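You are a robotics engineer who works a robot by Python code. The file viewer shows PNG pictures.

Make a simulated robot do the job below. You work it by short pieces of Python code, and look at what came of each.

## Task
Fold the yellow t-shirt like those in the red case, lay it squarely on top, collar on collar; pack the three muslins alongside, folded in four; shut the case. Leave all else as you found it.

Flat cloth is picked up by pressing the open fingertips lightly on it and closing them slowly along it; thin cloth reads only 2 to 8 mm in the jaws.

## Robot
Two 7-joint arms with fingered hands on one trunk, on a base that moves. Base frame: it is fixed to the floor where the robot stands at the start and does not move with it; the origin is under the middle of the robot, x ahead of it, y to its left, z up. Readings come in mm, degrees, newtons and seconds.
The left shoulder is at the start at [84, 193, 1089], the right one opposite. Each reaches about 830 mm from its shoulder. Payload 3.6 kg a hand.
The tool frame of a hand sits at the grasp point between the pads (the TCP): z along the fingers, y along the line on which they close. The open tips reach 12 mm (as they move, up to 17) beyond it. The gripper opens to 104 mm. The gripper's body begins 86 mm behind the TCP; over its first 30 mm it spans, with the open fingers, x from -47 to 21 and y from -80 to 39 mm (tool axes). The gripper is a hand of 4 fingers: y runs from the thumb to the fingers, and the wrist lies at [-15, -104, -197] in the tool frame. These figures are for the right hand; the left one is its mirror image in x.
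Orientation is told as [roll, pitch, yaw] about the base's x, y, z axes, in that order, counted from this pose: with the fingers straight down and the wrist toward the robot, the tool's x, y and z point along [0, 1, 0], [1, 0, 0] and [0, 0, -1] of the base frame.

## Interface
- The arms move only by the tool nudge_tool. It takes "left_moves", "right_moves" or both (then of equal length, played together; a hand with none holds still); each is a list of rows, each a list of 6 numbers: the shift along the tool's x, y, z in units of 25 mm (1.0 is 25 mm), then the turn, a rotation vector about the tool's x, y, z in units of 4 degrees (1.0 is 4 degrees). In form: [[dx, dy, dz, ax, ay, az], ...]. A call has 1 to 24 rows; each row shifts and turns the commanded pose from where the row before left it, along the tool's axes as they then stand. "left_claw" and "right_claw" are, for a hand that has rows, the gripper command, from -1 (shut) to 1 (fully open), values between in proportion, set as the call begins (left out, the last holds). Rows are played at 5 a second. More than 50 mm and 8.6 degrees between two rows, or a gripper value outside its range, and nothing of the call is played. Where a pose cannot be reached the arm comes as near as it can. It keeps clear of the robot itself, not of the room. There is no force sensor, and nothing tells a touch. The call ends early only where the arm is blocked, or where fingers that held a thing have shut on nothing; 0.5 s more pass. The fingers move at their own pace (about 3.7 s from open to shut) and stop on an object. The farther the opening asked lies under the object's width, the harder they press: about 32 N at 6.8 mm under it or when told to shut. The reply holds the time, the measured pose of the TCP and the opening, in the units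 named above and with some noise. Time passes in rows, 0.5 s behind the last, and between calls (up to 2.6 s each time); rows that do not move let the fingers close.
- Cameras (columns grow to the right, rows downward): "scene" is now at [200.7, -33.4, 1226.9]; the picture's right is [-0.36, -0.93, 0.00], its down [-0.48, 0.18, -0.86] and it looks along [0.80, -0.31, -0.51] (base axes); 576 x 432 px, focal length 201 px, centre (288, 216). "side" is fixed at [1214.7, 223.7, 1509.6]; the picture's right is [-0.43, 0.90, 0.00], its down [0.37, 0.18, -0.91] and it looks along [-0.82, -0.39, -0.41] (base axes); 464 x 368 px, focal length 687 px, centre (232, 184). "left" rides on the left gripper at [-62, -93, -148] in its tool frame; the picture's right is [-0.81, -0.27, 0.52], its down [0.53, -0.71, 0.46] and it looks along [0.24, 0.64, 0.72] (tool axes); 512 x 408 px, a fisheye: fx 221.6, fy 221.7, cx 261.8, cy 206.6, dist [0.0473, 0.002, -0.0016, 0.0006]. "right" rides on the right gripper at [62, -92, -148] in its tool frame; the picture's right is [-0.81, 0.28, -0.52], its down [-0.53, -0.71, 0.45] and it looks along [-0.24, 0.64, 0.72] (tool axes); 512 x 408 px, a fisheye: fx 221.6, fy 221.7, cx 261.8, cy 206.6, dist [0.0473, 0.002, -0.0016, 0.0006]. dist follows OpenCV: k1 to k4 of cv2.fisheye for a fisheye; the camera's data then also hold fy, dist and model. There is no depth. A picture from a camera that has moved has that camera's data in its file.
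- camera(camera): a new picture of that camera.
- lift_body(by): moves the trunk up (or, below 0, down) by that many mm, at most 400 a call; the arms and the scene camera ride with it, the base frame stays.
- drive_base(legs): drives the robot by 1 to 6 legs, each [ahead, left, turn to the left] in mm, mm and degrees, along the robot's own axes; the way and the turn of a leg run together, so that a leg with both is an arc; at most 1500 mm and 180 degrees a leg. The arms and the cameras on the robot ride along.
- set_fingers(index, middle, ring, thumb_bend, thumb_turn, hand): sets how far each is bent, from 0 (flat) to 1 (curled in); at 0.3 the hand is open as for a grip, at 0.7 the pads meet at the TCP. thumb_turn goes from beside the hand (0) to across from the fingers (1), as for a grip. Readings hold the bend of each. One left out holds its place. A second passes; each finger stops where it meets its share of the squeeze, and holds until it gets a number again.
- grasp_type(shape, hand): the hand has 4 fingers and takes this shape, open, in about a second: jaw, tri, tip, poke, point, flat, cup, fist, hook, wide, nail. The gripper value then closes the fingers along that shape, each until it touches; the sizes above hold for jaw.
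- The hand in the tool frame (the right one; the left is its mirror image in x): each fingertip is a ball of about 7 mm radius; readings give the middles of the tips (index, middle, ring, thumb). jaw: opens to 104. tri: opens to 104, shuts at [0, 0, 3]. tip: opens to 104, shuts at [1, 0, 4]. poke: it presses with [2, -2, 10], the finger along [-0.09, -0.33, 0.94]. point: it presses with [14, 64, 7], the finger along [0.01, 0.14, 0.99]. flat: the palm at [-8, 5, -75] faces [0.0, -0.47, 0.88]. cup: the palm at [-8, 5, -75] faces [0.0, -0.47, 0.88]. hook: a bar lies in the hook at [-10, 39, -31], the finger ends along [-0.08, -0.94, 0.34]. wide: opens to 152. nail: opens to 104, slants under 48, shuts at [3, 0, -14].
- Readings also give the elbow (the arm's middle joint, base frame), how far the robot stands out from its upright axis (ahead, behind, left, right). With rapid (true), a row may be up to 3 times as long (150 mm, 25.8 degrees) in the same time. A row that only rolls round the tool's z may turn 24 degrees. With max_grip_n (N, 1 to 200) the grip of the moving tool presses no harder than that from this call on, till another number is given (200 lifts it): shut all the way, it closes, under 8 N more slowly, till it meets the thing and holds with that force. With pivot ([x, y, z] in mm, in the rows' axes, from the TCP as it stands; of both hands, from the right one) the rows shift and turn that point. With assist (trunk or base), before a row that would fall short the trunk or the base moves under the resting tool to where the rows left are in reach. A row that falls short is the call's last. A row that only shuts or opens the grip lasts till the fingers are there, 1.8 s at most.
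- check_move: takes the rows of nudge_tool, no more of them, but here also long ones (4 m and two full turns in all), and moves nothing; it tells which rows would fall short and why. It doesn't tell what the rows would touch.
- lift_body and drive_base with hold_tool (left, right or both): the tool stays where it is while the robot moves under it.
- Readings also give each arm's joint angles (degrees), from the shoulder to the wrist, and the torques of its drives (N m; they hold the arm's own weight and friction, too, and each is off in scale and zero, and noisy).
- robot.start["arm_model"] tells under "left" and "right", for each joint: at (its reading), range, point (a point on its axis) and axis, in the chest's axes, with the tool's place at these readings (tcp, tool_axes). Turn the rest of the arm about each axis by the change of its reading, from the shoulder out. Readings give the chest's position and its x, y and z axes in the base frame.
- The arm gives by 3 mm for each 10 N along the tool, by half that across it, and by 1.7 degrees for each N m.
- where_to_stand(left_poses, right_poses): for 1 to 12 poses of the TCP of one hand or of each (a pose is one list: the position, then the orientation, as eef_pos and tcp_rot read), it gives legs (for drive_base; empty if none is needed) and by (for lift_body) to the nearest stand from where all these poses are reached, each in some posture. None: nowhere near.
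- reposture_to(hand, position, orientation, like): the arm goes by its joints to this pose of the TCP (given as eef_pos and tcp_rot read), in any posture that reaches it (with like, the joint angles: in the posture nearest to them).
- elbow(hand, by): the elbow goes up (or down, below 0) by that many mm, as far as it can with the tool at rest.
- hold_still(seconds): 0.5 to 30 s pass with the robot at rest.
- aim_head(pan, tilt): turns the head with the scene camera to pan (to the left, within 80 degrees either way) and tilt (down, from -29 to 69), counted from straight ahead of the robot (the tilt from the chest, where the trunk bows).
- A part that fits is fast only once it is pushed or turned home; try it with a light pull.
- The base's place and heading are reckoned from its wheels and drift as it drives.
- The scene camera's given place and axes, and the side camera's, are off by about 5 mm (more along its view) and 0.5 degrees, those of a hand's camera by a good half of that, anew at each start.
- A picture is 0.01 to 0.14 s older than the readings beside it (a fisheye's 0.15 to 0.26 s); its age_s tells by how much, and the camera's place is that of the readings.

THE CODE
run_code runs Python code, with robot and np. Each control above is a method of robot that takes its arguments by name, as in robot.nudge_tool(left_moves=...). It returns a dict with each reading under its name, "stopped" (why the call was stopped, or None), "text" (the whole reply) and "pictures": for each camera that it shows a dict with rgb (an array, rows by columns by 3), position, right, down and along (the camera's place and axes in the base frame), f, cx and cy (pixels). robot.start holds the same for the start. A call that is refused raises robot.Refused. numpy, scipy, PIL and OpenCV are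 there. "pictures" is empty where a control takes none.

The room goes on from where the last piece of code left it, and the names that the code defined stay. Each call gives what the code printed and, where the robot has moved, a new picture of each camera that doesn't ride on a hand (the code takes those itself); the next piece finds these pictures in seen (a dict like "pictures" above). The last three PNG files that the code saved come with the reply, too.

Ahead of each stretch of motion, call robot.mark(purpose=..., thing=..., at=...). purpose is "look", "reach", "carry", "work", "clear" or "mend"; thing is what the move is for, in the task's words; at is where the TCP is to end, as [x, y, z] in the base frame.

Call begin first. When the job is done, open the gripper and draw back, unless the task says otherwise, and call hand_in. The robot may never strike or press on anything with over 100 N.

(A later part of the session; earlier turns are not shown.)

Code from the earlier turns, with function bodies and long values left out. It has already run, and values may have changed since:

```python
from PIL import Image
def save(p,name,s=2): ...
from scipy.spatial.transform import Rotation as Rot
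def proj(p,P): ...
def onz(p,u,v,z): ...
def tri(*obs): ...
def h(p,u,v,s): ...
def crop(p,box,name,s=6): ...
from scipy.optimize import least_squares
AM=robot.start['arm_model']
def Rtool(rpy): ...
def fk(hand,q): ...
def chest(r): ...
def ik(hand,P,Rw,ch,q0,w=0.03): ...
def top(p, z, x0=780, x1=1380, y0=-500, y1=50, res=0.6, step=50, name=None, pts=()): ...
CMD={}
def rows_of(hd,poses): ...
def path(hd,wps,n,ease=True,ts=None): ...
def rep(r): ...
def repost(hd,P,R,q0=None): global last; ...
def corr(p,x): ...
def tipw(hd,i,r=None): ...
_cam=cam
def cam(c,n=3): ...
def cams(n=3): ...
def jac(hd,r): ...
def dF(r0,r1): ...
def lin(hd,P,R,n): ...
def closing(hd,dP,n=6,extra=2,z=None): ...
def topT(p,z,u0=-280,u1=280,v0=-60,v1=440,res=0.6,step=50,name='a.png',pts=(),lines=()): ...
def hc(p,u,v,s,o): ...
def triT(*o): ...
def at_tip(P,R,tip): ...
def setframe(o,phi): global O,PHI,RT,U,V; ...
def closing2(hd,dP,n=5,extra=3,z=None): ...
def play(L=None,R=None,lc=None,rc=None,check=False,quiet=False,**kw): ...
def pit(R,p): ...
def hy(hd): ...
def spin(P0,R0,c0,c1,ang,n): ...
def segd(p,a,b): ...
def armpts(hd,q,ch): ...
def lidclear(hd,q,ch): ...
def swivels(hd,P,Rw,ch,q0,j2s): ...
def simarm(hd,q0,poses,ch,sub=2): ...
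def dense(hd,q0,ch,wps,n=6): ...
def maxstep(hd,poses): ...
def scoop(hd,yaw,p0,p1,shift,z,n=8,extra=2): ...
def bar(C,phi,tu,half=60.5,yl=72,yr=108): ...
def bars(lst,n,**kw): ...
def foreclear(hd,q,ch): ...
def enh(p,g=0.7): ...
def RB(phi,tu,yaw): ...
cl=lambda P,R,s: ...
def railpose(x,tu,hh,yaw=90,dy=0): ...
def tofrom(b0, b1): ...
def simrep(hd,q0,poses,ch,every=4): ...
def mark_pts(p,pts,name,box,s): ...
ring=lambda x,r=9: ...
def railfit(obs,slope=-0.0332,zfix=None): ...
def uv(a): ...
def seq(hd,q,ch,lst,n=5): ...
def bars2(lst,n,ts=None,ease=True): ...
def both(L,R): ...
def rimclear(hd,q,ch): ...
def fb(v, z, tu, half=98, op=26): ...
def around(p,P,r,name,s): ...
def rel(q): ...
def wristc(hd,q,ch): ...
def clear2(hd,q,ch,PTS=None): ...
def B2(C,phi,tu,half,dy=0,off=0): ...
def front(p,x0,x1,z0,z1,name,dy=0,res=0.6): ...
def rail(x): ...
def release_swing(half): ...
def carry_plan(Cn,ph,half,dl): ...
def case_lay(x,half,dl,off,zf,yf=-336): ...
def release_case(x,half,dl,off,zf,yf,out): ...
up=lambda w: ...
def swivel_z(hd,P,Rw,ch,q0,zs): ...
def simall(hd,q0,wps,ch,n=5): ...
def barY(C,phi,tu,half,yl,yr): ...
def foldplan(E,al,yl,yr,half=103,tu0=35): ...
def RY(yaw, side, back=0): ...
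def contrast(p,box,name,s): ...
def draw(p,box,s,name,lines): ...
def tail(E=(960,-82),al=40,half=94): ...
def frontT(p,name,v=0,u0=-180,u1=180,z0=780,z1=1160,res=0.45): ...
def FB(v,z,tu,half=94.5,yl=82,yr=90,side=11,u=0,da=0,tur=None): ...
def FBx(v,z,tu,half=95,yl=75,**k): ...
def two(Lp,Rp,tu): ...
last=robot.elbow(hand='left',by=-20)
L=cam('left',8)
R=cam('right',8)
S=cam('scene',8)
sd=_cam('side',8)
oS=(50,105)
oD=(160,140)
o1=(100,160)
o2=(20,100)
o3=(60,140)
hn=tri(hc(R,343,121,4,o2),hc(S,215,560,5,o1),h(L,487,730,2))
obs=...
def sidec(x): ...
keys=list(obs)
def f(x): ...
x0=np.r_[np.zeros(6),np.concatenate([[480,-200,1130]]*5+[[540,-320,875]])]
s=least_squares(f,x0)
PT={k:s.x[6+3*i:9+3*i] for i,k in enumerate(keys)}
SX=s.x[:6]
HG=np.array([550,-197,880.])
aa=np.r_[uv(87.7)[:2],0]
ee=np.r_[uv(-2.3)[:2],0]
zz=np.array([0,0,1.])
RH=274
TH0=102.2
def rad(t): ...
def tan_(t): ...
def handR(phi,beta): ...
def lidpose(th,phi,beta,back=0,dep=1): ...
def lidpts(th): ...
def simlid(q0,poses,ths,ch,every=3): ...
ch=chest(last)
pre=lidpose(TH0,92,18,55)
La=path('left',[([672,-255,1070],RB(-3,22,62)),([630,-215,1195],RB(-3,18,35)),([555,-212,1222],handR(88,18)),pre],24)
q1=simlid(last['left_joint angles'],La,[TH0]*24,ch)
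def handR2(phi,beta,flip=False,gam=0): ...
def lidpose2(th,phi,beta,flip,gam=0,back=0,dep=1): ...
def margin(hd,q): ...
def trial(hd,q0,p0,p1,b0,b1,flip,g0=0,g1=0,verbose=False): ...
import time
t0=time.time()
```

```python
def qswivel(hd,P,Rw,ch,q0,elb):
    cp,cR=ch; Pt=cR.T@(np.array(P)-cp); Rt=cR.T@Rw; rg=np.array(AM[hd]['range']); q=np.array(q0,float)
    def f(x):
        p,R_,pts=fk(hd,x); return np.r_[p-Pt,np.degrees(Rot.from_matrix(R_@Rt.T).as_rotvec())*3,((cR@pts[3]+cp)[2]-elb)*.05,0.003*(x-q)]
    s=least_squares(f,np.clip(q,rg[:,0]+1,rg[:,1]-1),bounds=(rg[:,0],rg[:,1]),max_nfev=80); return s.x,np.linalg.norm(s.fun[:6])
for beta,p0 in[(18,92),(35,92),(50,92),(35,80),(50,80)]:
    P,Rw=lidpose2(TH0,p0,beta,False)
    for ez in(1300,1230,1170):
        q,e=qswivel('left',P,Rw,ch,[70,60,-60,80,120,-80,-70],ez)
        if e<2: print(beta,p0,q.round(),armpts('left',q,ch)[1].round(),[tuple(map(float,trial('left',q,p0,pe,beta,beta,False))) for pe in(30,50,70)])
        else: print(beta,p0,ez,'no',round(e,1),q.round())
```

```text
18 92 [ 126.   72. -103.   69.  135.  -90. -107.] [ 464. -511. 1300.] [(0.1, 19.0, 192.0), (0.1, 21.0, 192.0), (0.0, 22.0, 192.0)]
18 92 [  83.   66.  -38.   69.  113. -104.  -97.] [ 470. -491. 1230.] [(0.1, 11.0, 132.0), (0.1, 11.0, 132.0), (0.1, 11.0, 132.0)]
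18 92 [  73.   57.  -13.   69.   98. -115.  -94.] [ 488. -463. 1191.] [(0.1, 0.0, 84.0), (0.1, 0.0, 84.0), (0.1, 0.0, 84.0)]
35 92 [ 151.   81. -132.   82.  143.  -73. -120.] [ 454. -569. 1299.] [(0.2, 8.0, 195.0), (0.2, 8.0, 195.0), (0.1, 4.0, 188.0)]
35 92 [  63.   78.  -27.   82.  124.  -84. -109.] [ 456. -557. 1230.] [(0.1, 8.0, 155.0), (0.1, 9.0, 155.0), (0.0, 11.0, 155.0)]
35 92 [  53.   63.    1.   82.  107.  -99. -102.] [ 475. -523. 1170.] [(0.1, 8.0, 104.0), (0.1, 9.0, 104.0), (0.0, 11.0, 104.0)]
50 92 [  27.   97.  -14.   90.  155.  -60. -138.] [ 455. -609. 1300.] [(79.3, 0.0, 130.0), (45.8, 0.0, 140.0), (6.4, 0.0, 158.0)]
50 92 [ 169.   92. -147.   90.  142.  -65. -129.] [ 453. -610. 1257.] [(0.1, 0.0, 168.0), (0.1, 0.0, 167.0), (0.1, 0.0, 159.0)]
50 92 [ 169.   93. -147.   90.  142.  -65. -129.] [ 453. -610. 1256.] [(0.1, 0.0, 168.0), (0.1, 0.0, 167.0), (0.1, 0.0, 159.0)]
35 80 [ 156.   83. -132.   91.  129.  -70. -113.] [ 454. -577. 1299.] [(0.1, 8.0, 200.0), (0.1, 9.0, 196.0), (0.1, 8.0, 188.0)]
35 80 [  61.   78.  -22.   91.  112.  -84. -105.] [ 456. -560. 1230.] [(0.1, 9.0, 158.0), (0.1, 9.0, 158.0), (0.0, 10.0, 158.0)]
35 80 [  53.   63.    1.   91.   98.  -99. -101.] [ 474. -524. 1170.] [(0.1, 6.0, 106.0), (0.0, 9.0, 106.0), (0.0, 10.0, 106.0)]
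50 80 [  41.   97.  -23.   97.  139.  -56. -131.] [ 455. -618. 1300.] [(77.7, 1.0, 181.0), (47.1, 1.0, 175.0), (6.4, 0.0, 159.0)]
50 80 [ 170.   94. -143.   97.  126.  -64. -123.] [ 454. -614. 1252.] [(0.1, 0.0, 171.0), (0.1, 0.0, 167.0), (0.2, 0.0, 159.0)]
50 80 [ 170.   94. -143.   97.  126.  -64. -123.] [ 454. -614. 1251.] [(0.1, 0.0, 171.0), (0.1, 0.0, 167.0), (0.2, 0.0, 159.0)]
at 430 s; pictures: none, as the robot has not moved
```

```python
BETA=20;P0=90;P1=48
pre=lidpose(TH0,P0,BETA,50)
La=path('left',[([680,-240,1060],RB(-3,24,66)),([640,-200,1190],RB(-3,24,42)),([560,-208,1216],handR(82,BETA+2)),pre],24)
print(maxstep('left',La))
for z,q in zip([1080,1040,1015],swivel_z('left',*CMD['left'],ch,last['left_joint angles'],[1080,1040,1015])):
    print(z,q.round(),armpts('left',q,ch)[1].round())
    q1=simlid(q,La,[TH0]*24,ch,every=6)
    print([float(x) for x in trial('left',q1,P0,P1,BETA,BETA,False)])
```

```text
(np.float64(34.46660270615085), np.float64(5.274275695573906))
1080 [-17.  47.  20. 144.  46. -56.   4.] [ 547. -714. 1080.]
   0 th 102 err 0.8 [-14.  47.  19. 144.  47. -57.   3.] el [ 543. -703. 1078.] [283, 128, 130]
   6 th 102 err 0.0 [  9.  64.  16. 139.  68. -55.  -4.] el [ 482. -619. 1136.] [208, 115, 147]
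   12 th 102 err 0.0 [ 60.  73. -13. 112. 106. -75. -45.] el [ 460. -543. 1213.] [163, 149, 141]
   18 th 102 err 0.0 [  79.   64.  -22.   95.  106. -104.  -73.] el [ 473. -486. 1222.] [124, 124, 113]
   23 th 102 err 0.0 [  80.   64.  -22.   74.  107. -112.  -91.] el [ 472. -486. 1225.] [127, 127, 71]
min [123. 115.  71.] maxerr 1.0
[0.1, 8.0, 111.0]
1040 [-12.  37.  22. 144.  48. -65.  -5.] [ 586. -710. 1040.]
   0 th 102 err 0.8 [ -9.  37.  21. 144.  49. -65.  -6.] el [ 582. -697. 1037.] [288, 130, 130]
   6 th 102 err 0.0 [ 16.  52.  16. 139.  67. -68. -10.] el [ 515. -600. 1079.] [190, 105, 147]
   12 th 102 err 0.0 [ 57.  65.  -4. 112. 100. -84. -43.] el [ 472. -521. 1181.] [127, 117, 141]
   18 th 102 err 0.0 [  77.   61.  -16.   95.  103. -108.  -72.] el [ 479. -475. 1210.] [107, 107, 113]
   23 th 102 err 0.0 [  78.   62.  -17.   74.  104. -115.  -90.] el [ 476. -478. 1216.] [115, 115, 71]
min [107. 101.  71.] maxerr 1.0
[0.1, 5.0, 100.0]
1015 [ -8.  29.  23. 144.  48. -71. -11.] [ 616. -701. 1015.]
   0 th 102 err 0.8 [ -6.  30.  22. 144.  49. -71. -11.] el [ 612. -688. 1012.] [290, 130, 130]
   6 th 102 err 0.0 [ 20.  44.  18. 139.  66. -76. -14.] el [ 541. -583. 1048.] [176, 104, 147]
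   12 th 102 err 0.0 [ 56.  58.   2. 112.  96. -91. -42.] el [ 485. -500. 1157.] [96, 89, 141]
   18 th 102 err 0.0 [  75.   57.  -11.   95.  100. -111.  -71.] el [ 486. -464. 1199.] [92, 92, 113]
   23 th 102 err 0.0 [  79.   62.  -17.   74.  104. -115.  -90.] el [ 476. -478. 1217.] [115, 115, 71]
min [89. 84. 71.] maxerr 1.0
[0.1, 5.0, 100.0]
at 430 s; pictures: none, as the robot has not moved
```

```python
BETA=24;P0=86;P1=45
pre=lidpose(TH0,P0,BETA,52)
La=path('left',[([680,-240,1060],RB(-3,24,66)),([645,-200,1185],RB(-3,24,42)),([565,-210,1214],handR(80,BETA+1)),pre],24)
Ra=path('right',[([900,-290,1000],RB(-3,14,110)),([1130,-250,985],RB(0,20,100))],24)
print(maxstep('left',La)); both(La,Ra)
q1=simlid(last['left_joint angles'],La,[TH0]*24,ch,every=6)
print([float(x) for x in trial('left',q1,P0,P1,BETA,BETA,False)])
q=swivel_z('left',*CMD['left'],ch,last['left_joint angles'],[1085])[0]
q1=simlid(q,La,[TH0]*24,ch,every=6)
print([float(x) for x in trial('left',q1,P0,P1,BETA,BETA,False,verbose=True)])
```

```text
(np.float64(33.8795156967062), np.float64(5.329716872403436))
steps [33.9  5.3] [18.3  1.9] cam 86.0
left maxerr 0.9 fore 132 lid 50 q [ -15.  106.   40.   81.  139.  -83. -108.] el [ 463. -557. 1340.] j4min 81
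right maxerr 76.7 fore 367 lid 279 q [ 64.  81. -97. 143. -20. -62.  97.] el [1440. -436. 1211.] j4min 125
   0 th 102 err 0.8 [-22.  61.  20. 144.  42. -46.  17.] el [ 501. -696. 1138.] [273, 126, 130]
   6 th 102 err 0.0 [-10.  80.  26. 139.  67. -39.   5.] el [ 458. -627. 1218.] [234, 135, 148]
   12 th 102 err 0.0 [ -6.  99.  37. 114. 123. -53. -56.] el [ 456. -586. 1316.] [253, 220, 143]
   18 th 102 err 0.0 [ -9. 107.  40.  99. 133. -73. -89.] el [ 466. -562. 1354.] [264, 254, 115]
   23 th 102 err 0.0 [ -15.  106.   40.   81.  139.  -83. -108.] el [ 463. -557. 1340.] [253, 242, 72]
min [234. 121.  72.] maxerr 0.9
[50.8, 0.0, 218.0]
   0 th 102 err 0.8 [-15.  49.  19. 144.  47. -56.   4.] el [ 539. -703. 1083.] [282, 128, 130]
   6 th 102 err 0.0 [  8.  66.  16. 139.  69. -53.  -3.] el [ 478. -619. 1145.] [209, 117, 148]
   12 th 102 err 0.0 [ 59.  73. -13. 114. 105. -74. -45.] el [ 460. -545. 1214.] [165, 150, 143]
   18 th 102 err 0.0 [  77.   66.  -21.   99.  106. -101.  -73.] el [ 469. -496. 1221.] [131, 131, 115]
   23 th 102 err 0.0 [  75.   68.  -20.   81.  108. -107.  -92.] el [ 466. -508. 1223.] [142, 141, 72]
min [131. 116.  72.] maxerr 1.0
    102 0.1 [  70.   66.  -21.   79.  105. -102.  -97.] [ 470. -504. 1207.]
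    87 0.1 [ 69.  66. -22.  99. 102. -96. -82.] [ 470. -506. 1203.]
    71 0.0 [ 71.  62. -28. 114.  94. -95. -67.] [ 480. -484. 1192.]
    55 0.0 [ 72.  54. -37. 124.  82. -96. -54.] [ 502. -447. 1172.]
    40 0.0 [ 72.  44. -48. 128.  67. -98. -46.] [ 536. -412. 1145.]
    24 0.0 [ 69.  36. -60. 126.  51. -99. -41.] [ 573. -395. 1112.]
    9 0.0 [ 65.  30. -71. 119.  37. -97. -40.] [ 603. -393. 1082.]
    1 0.0 [ 63.  28. -75. 114.  32. -95. -40.] [ 616. -396. 1069.]
[0.1, 13.0, 121.0]
at 430 s; pictures: none, as the robot has not moved
```

```python
Ra=path('right',[([900,-215,990],RB(-3,18,108)),([1120,-160,950],RB(0,18,95))],24)
sm=simarm('right',last['right_joint angles'],Ra,ch); er=max(e for q,e in sm); print(er,sm[-1][0].round(),min(np.linalg.norm(cl(*a,-1)-cl(*b,1)).round() for a,b in zip(La,Ra)))
if er<2:
    robot.mark(purpose='reach',thing='lid handle of the red case',at=[float(x) for x in lidpose(TH0,P0,BETA)[0].round()])
    last=robot.elbow(hand='left',by=-58); print(last['left_elbow'],last['left_joint angles'],last['stopped'])
    ch=chest(last)
    q1=simlid(last['left_joint angles'],La,[TH0]*24,ch,every=0); print(q1.round())
    play(La,Ra,check=True)
```

```text
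0.13105884241548327 [ 49.  69. -66. 138.  -2. -71.  83.] 83.0
[542.0, -714.0, 1087.0] [-18.1, 48.2, 20.4, 143.8, 45.9, -54.7, 5.1] None
min [129. 116.  72.] maxerr 0.9
[  75.   68.  -19.   81.  108. -107.  -92.]
every row is in reach
left fingertips at the last pose, as now bent (base frame): [[514.0, -221.0, 1186.0], [515.0, -206.0, 1194.0], [517.0, -192.0, 1202.0], [472.0, -214.0, 1193.0]]
right fingertips at the last pose, as now bent (base frame): [[1112.0, -139.0, 954.0], [1129.0, -137.0, 954.0], [1145.0, -136.0, 959.0], [1122.0, -179.0, 942.0]]
at 431 s; pictures: scene, side
```

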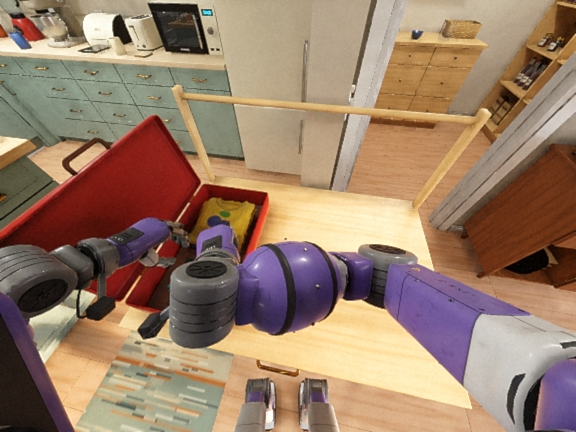

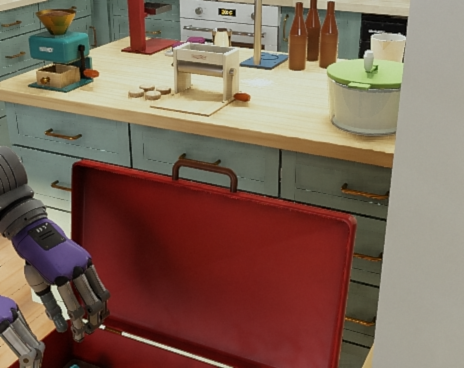

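```python
play(La[:13],Ra[:13],lc=40,rc=40)
ch=chest(last)
sm=simarm('left',last['left_joint angles'],La[13:],ch); cm=min(clear2('left',q,ch,lidpts(TH0))[1] for q,e in sm); print(cm,sm[-1][0].round())
if cm>90 and not last['stopped']:
    play(La[13:],Ra[13:])
S,L,R=cams(4); sd=_cam('side',4)
save(enh(L),'l.png',2); save(enh(R),'r.png',2); crop(sd,(120,60,300,220),'s.png',5)
```

```text
t=434.0 stopped=None
 left uvz=[ 625.1 -201.7 1199.1] err=[-1.1 -0.5 -0. ] ang=0.3 open=40.3 q=[58.9, 73.3, -12.7, 113.7, 105.1, -74.2, -45.0] el=[ 459. -546. 1214.]
   tips=[[-6.3, 26.5, 4.3], [10.7, 26.6, 3.3], [27.0, 27.4, -0.1], [0.3, -28.0, 3.2]] tq=[7.39, 8.38, 6.55, 0.6, 0.15, 0.9, 0.19]
 right uvz=[ 953.9 -193.6  987.2] err=[0.1 0.2 0.3] ang=0.5 open=40.3 q=[59.3, 33.3, -73.3, 137.6, -2.9, -102.1, 69.3] el=[1266. -323. 1068.]
   tips=[[6.1, 27.1, 4.0], [-10.8, 27.2, 4.6], [-27.8, 27.6, 0.1], [0.9, -27.9, 3.7]] tq=[9.48, -0.79, 5.43, 4.73, -1.14, 0.27, -0.09] 
 chest [958.7, -579.9, 1272.4] [963.4, -600.2, 97.9]
130 [  75.   68.  -20.   81.  108. -107.  -92.]
t=436.8 stopped=None
 left uvz=[ 493.5 -216.5 1193.6] err=[-1.1 -1.  -0.7] ang=0.2 open=40.3 q=[76.9, 69.9, -23.2, 81.3, 110.0, -105.3, -92.6] el=[ 463. -514. 1229.]
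   tips=[[-6.3, 26.5, 4.3], [10.7, 26.6, 3.3], [27.0, 27.4, -0.1], [0.3, -28.0, 3.2]] tq=[9.03, 6.66, 5.88, 2.25, 0.41, 0.53, 0.31]
 right uvz=[1120.2 -159.   951.3] err=[0.2 1.  1.3] ang=0.2 open=40.3 q=[49.6, 68.9, -66.6, 138.7, -1.2, -71.9, 82.7] el=[1414. -411. 1156.]
   tips=[[6.1, 27.1, 4.0], [-10.8, 27.2, 4.6], [-27.8, 27.6, 0.1], [0.9, -27.9, 3.7]] tq=[7.13, 3.9, 6.04, 4.23, -1.03, 0.16, -0.1] 
 chest [959.0, -578.9, 1271.5] [963.4, -600.1, 97.9]
at 437 s; pictures: scene, side, l.png, r.png, s.png
```

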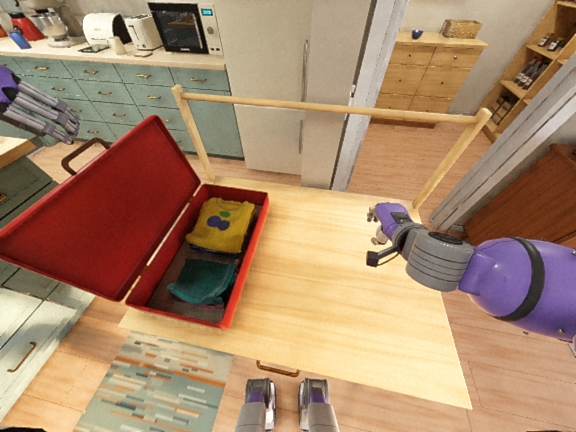

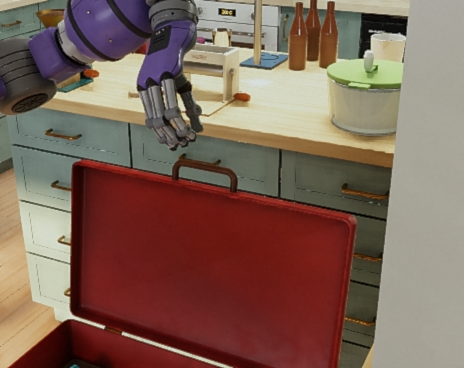

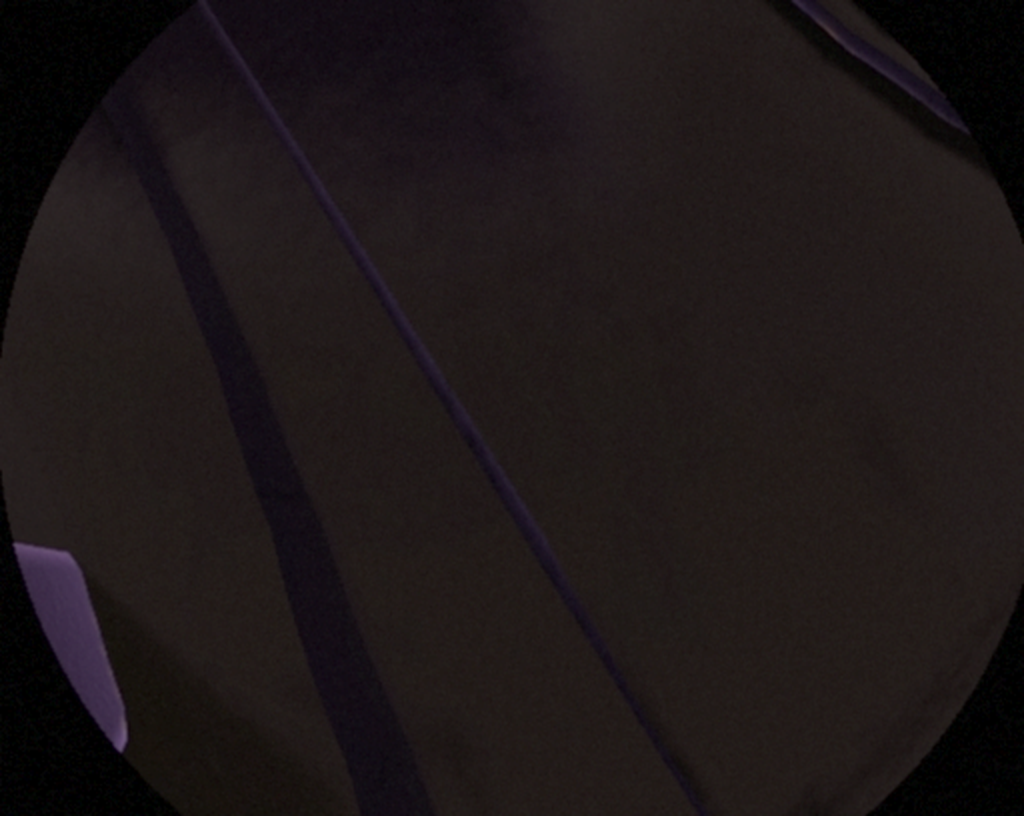

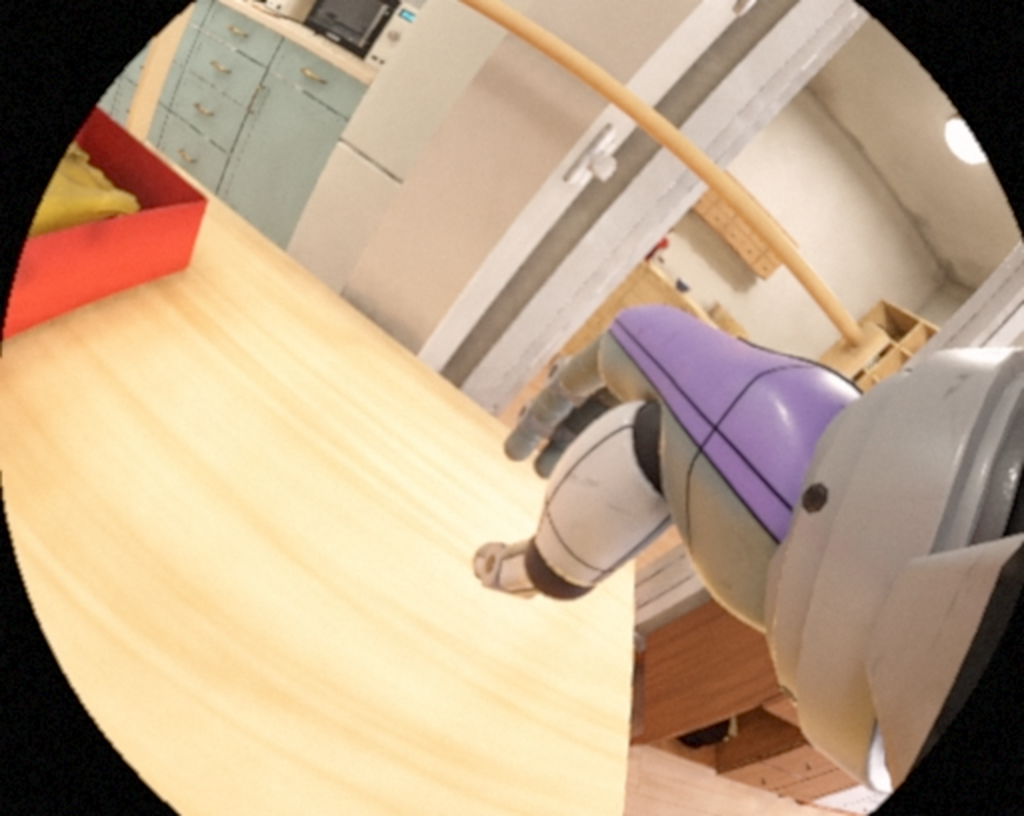

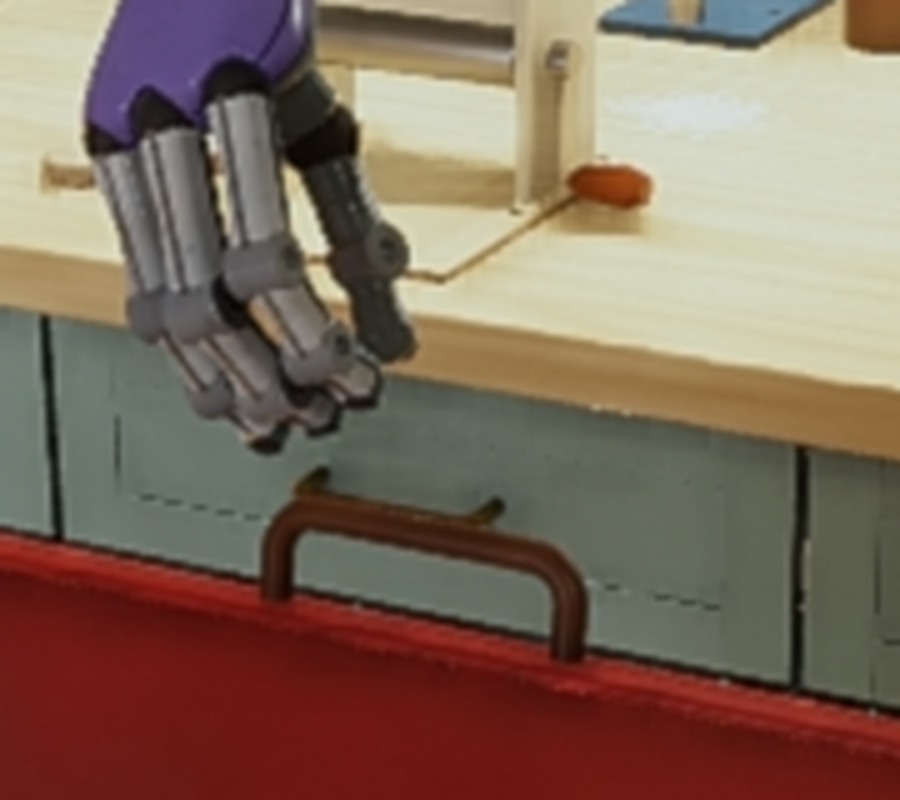

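```python
S=cam('scene',8); sd=_cam('side',8)
tp=[tipw('left',i) for i in range(4)]
pts=tp+[PT[k] for k in('nb','fb','nf','ff')]
mark_pts(S,pts,'s.png',(20,95,130,195),8)
mark_pts(sidec(SX),pts,'l.png',(140,110,260,210),8)
top(enh(S,.6),850,520,850,-450,40,0.5,50,'r.png')
```

```text
at 437 s; pictures: s.png, l.png, r.png
```

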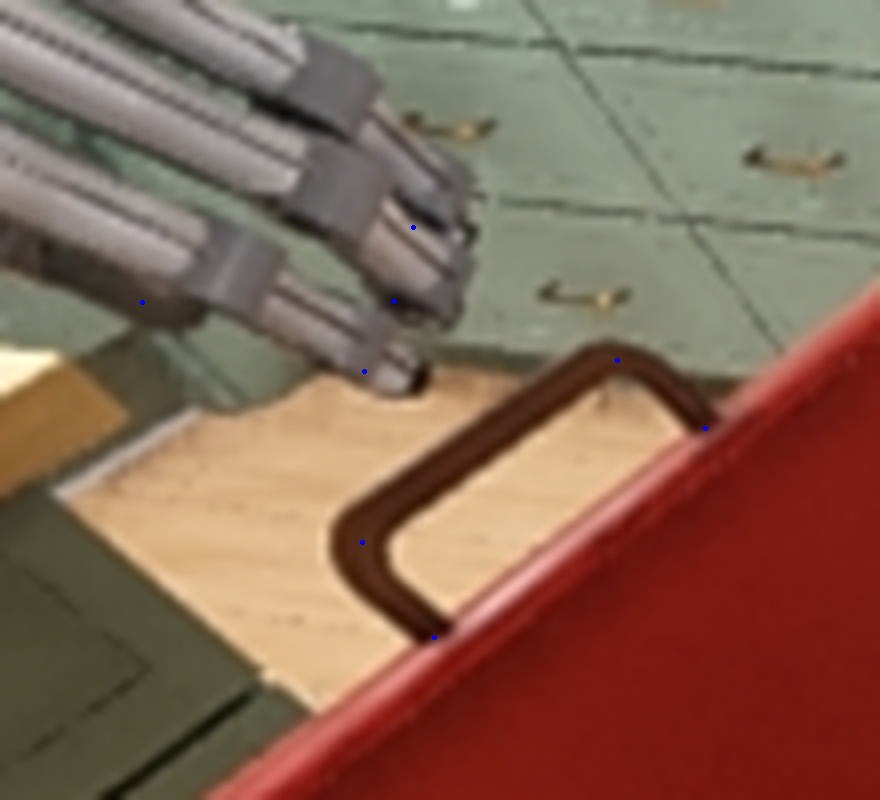

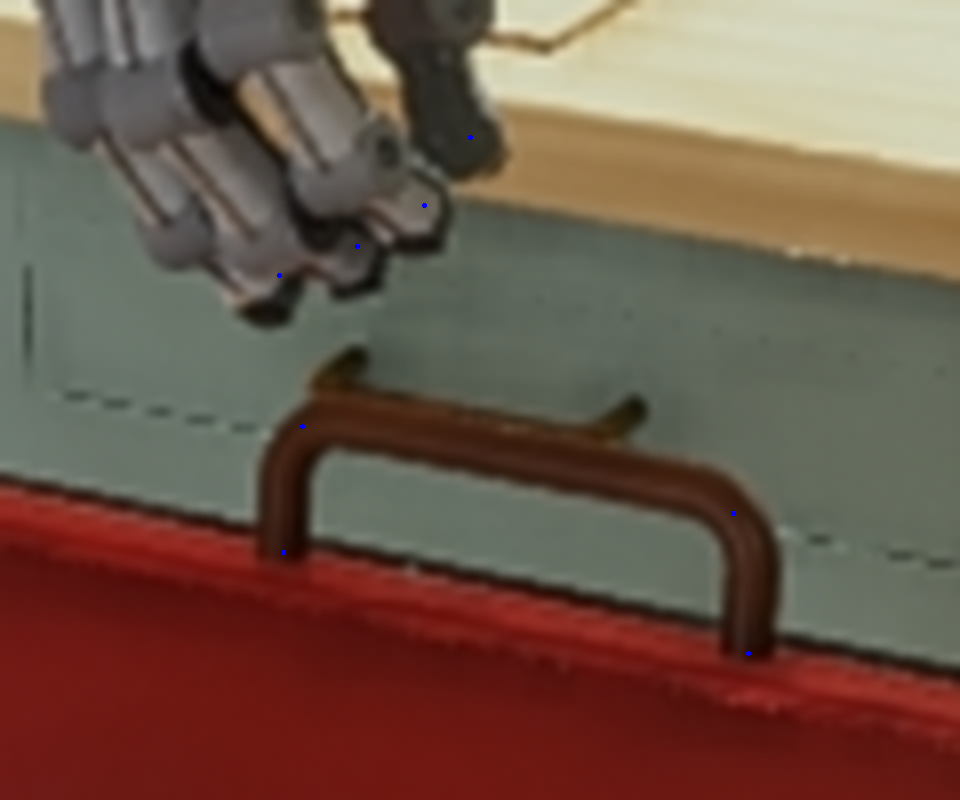

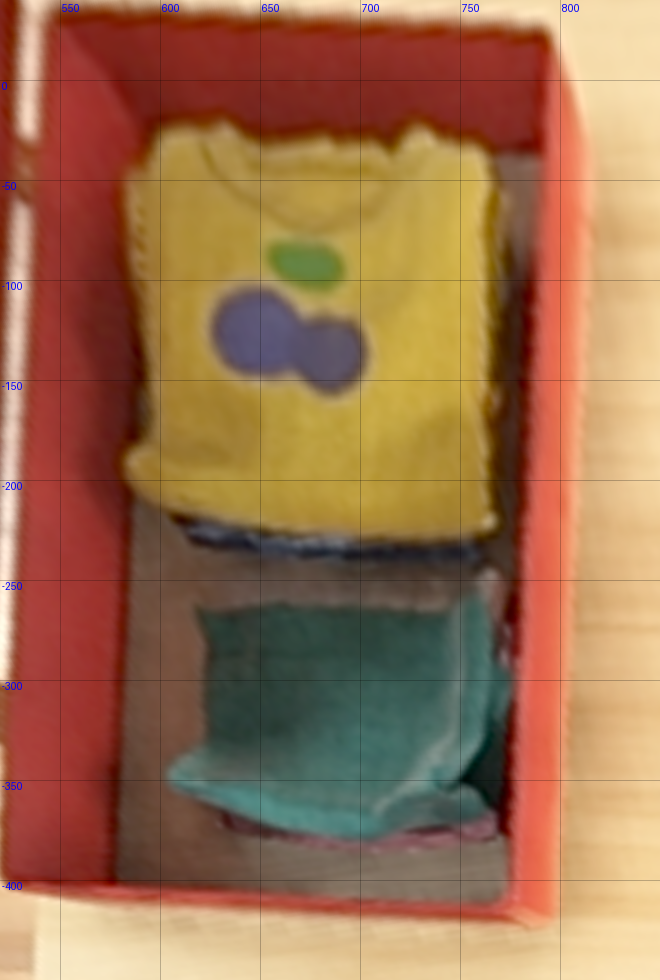

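```python
SD=sidec(SX); oS=(20,95); oD=(140,110)
def t2(a,b): return tri(hc(S,a[0]-37,a[1],8,oS),hc(SD,b[0]+7,b[1]-12,8,oD))
nb=t2((360,542),(302,428)); fb_=t2((613,360),(738,508)); print(nb,fb_)
print(t2((434,637),(283,552)),t2((705,428),(748,655)))
# middle of the straight bar
mid=t2((490,435),(520,452)); print('mid',mid)
P=np.array(last['left_eef_pos']);Rw=Rtool(last['left_tcp_rot']); print(Rw.T@((nb[0]+fb_[0])/2-P))
```

```text
(array([ 485.1, -235.8, 1146.5]), [0.8, 0.8]) (array([ 482.1, -155.5, 1144.2]), [0.5, 0.6])
(array([ 485. , -240.5, 1122.3]), [0.7, 0.7]) (array([ 487.4, -151.2, 1120.9]), [0.8, 1.0])
mid (array([ 483.8, -194.9, 1148. ]), [0.5, 0.4])
[-1.2 -7.5 52.9]
at 437 s; pictures: none, as the robot has not moved
```

```python
HG=np.array([549.5,-198,880.]); RH=276; TH0=103.6
G=lidpose(TH0,P0,BETA,0,2); print(G[0])
robot.mark(purpose='reach',thing='lid handle of the red case',at=[float(x) for x in G[0].round()])
L_=path('left',[lidpose(TH0,P0,BETA,26,2),G],7)
play(L=L_,quiet=True)
play(L=[G]*6,lc=0,max_grip_n=12)
S=cam('scene',3); sd=_cam('side',3)
crop(S,(20,95,130,195),'s.png',8); crop(sd,(140,110,260,210),'l.png',8)
```

```text
[ 484.6 -194.6 1146.4]
t=441.4 stopped=None
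 left uvz=[ 484.4 -195.5 1145.8] err=[-0.2 -0.9 -0.6] ang=0.2 open=5.6 q=[72.2, 67.7, -24.2, 77.6, 106.9, -101.1, -98.8] el=[ 467. -508. 1213.]
   tips=[[-6.4, 9.1, 4.3], [11.4, 11.2, 4.2], [27.0, 4.5, -0.4], [-0.4, -9.4, 1.3]] tq=[10.84, 8.02, 6.77, 2.0, 0.29, 0.59, 0.27]
 right uvz=[1119.9 -159.2  951.6] err=[-0.1  0.8  1.6] ang=0.3 open=40.3 q=[49.6, 68.8, -66.6, 138.7, -1.2, -71.9, 82.6] el=[1413. -411. 1155.]
   tips=[[6.1, 27.1, 4.0], [-10.8, 27.2, 4.6], [-27.8, 27.6, 0.1], [0.9, -27.9, 3.7]] tq=[6.64, 4.25, 6.03, 4.34, -1.11, 0.22, -0.07] 
 chest [958.9, -579.2, 1271.5] [963.4, -600.2, 97.9]
at 441 s; pictures: scene, side, s.png, l.png
```

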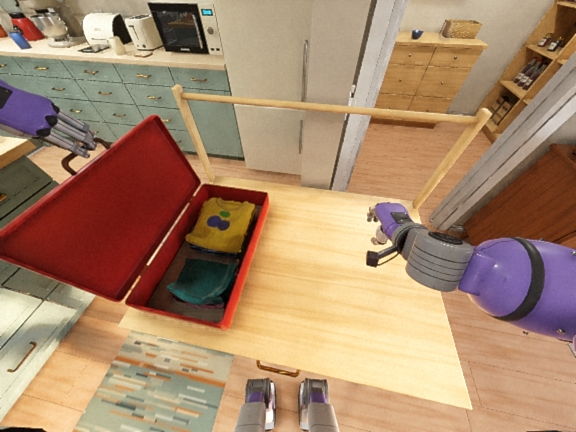

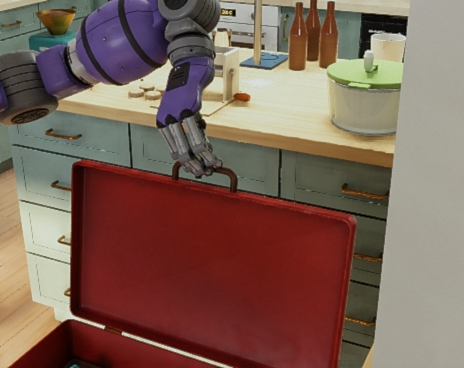

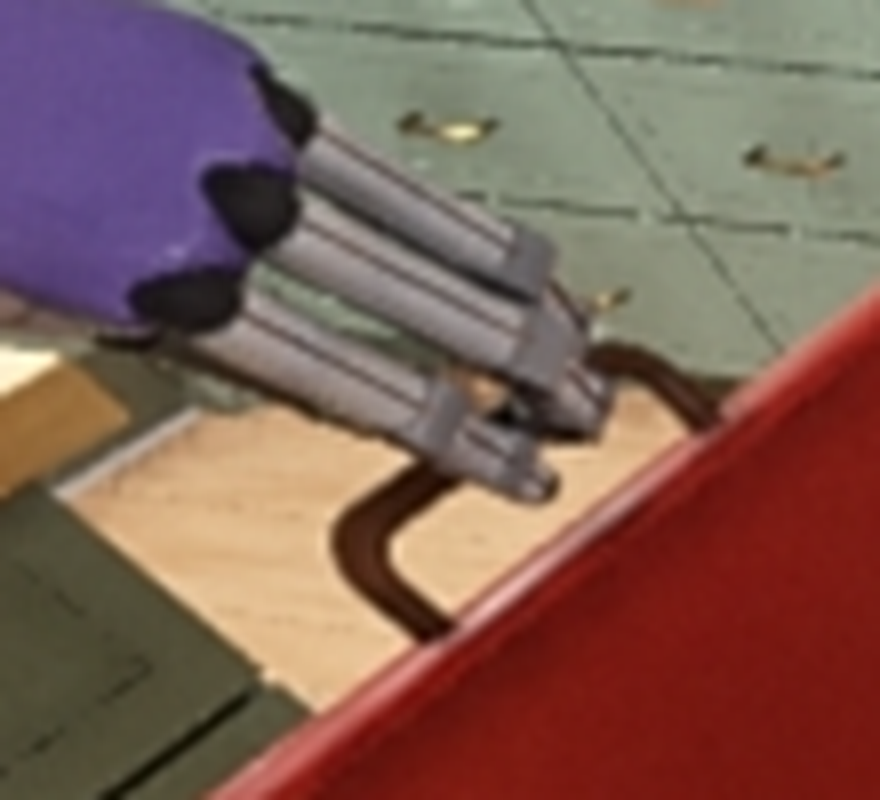

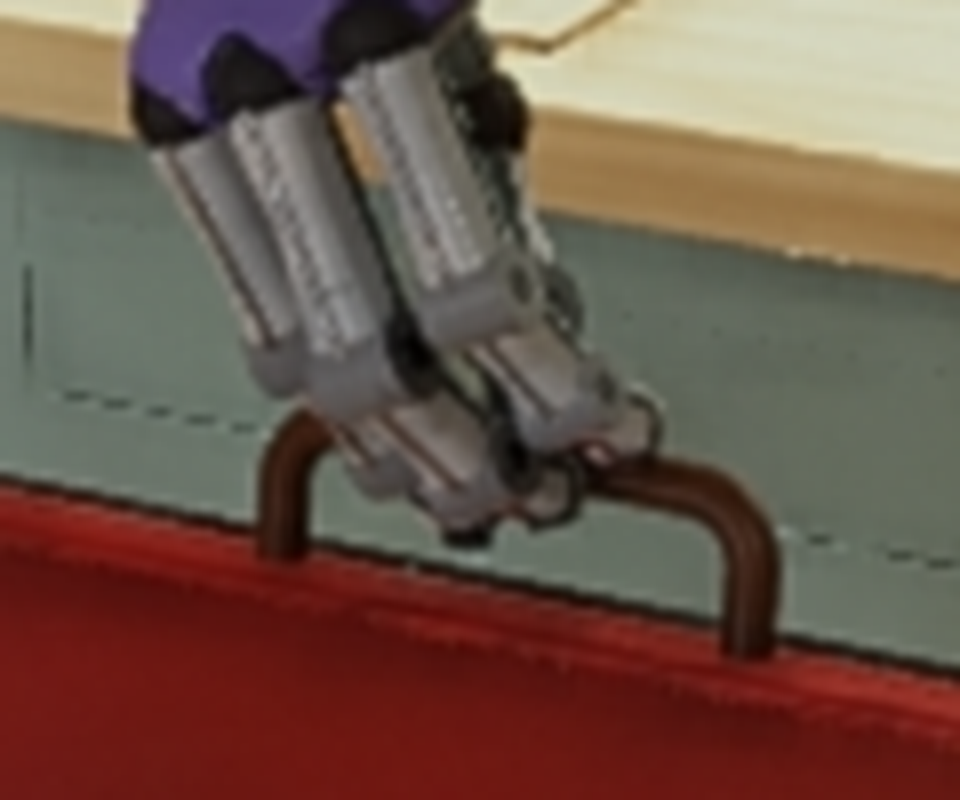

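```python
def arcposes(t0,t1,n,ease=True):
    s=np.arange(1,n+1)/n
    if ease: s=0.55*s+0.45*(0.5-0.5*np.cos(np.pi*s))
    ths=t0+(t1-t0)*s
    return ths,[lidpose(t,np.interp(t,[1,TH0],[P1,P0]),BETA,0,2) for t in ths]
S0=S; sd0=sd
ths,L_=arcposes(TH0,76,9); print(maxstep('left',L_))
simlid(last['left_joint angles'],L_,ths,chest(last),every=0)
robot.mark(purpose='work',thing='lid of the red case',at=[float(x) for x in lidpose(1.5,P1,BETA,0,2)[0].round()])
play(L=L_)
S=cam('scene',3); sd=_cam('side',3); L=cam('left',2)
a=Image.fromarray(S0['rgb']).crop((100,150,300,350)).resize((600,600),Image.LANCZOS); b=Image.fromarray(S['rgb']).crop((100,150,300,350)).resize((600,600),Image.LANCZOS)
im=Image.new('RGB',(1200,600)); im.paste(a,(0,0)); im.paste(b,(600,0)); im.save('s.png'); save(enh(L),'l.png',2)
```

```text
(np.float64(18.46216667433159), np.float64(1.5358524207104307))
min [134. 127.  25.] maxerr 0.0
t=443.6 stopped=None
 left uvz=[ 614.5 -200.9 1144.5] err=[-1.3 -1.1 -1.5] ang=0.2 open=5.6 q=[71.7, 65.7, -28.8, 110.1, 98.0, -92.7, -71.7] el=[ 471. -499. 1205.]
   tips=[[-6.4, 9.1, 4.3], [11.4, 11.2, 4.2], [27.0, 4.5, -0.4], [-0.4, -9.4, 1.3]] tq=[11.92, 4.07, 8.02, 1.17, 0.26, 1.63, 0.19]
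 right uvz=[1119.5 -159.2  951.7] err=[-0.5  0.8  1.7] ang=0.3 open=40.3 q=[49.5, 68.7, -66.7, 138.6, -1.3, -71.9, 82.7] el=[1413. -411. 1156.]
   tips=[[6.1, 27.1, 4.0], [-10.8, 27.2, 4.6], [-27.8, 27.6, 0.1], [0.9, -27.9, 3.7]] tq=[6.74, 4.66, 5.98, 4.38, -1.11, 0.29, -0.04] 
 chest [958.4, -579.7, 1272.2] [963.4, -600.2, 97.9]
at 444 s; pictures: scene, side, s.png, l.png
```

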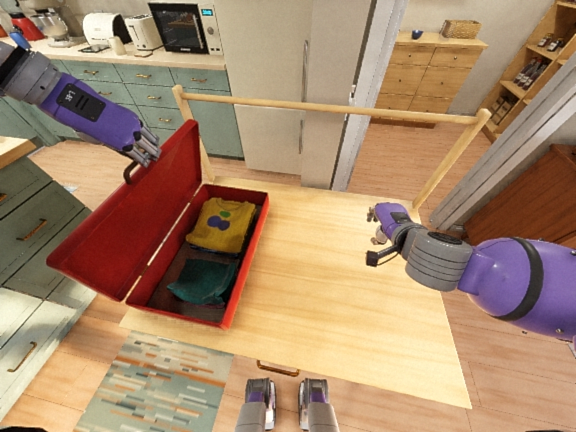

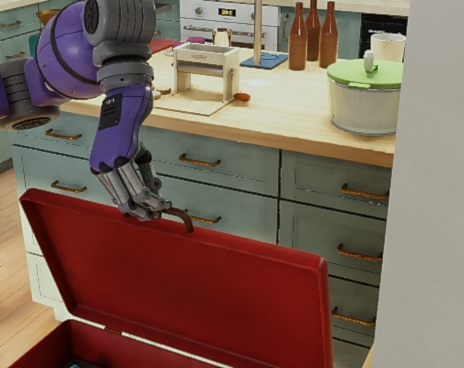

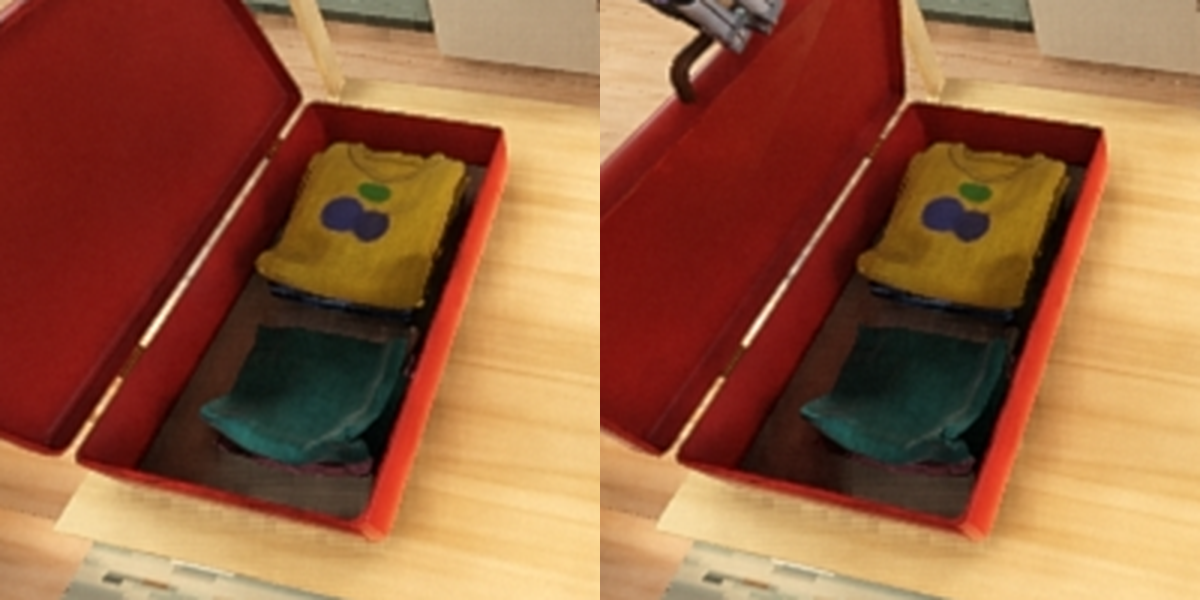

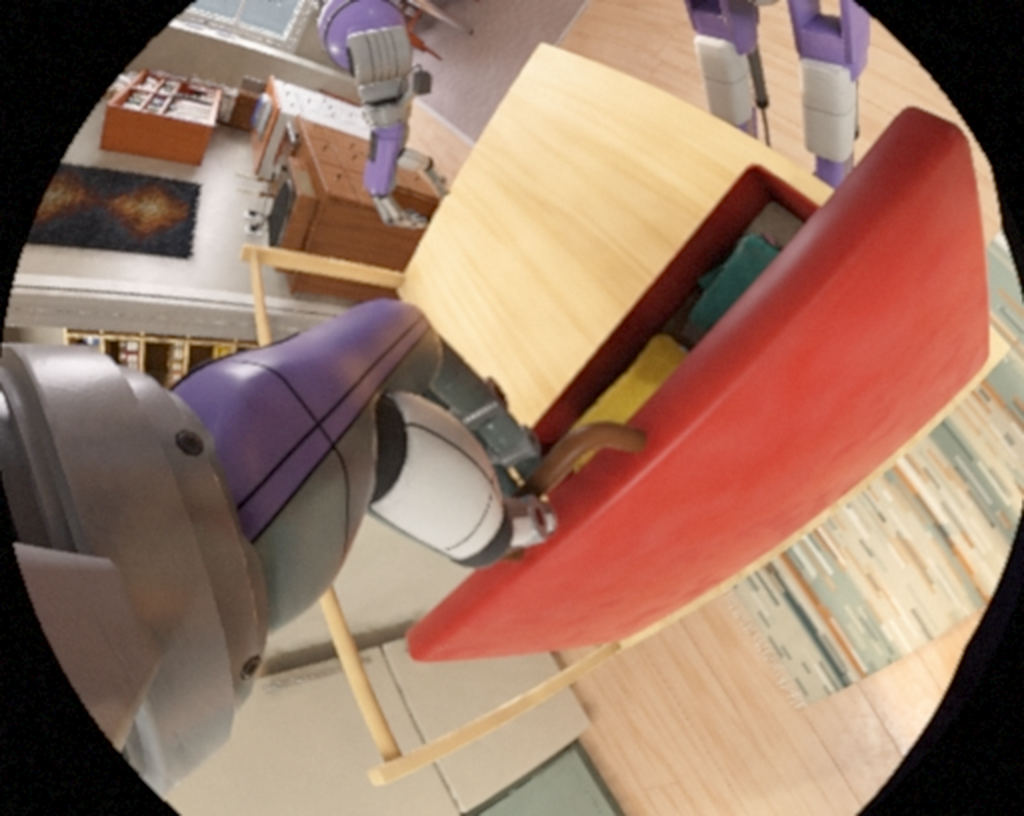

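```python
RH=275
ths,L_=arcposes(76,7,20); print(maxstep('left',L_))
simlid(last['left_joint angles'],L_,ths,chest(last),every=0)
play(L=L_)
S=cam('scene',3); L=cam('left',3); R=cam('right',3)
crop(S,(100,150,320,350),'s.png',4); save(enh(L),'l.png',2); crop(enh(R),(0,20,180,200),'r.png',5)
```

```text
(np.float64(20.70761240509712), np.float64(1.7287714216348318))
min [149. 155.  24.] maxerr 0.0
t=448.1 stopped=None
 left uvz=[ 820.5 -208.9  912.2] err=[-0.5 -0.8  0. ] ang=0.2 open=5.9 q=[65.2, 30.0, -72.8, 118.2, 36.7, -96.2, -39.2] el=[ 604. -392. 1083.]
   tips=[[-6.4, 9.5, 3.8], [10.9, 10.6, 2.7], [27.0, 4.5, -0.4], [1.3, -9.2, 1.4]] tq=[11.7, -1.32, 6.32, 3.87, -0.9, 0.95, 0.13]
 right uvz=[1119.5 -159.4  951.8] err=[-0.5  0.6  1.8] ang=0.3 open=40.3 q=[49.5, 68.7, -66.7, 138.6, -1.3, -71.9, 82.7] el=[1413. -411. 1156.]
   tips=[[6.1, 27.1, 4.0], [-10.8, 27.2, 4.6], [-27.8, 27.6, 0.1], [0.9, -27.9, 3.7]] tq=[6.65, 4.46, 5.96, 4.25, -1.13, 0.25, -0.05] 
 chest [958.4, -579.8, 1272.2] [963.3, -600.2, 97.9]
at 448 s; pictures: scene, side, s.png, l.png, r.png
```

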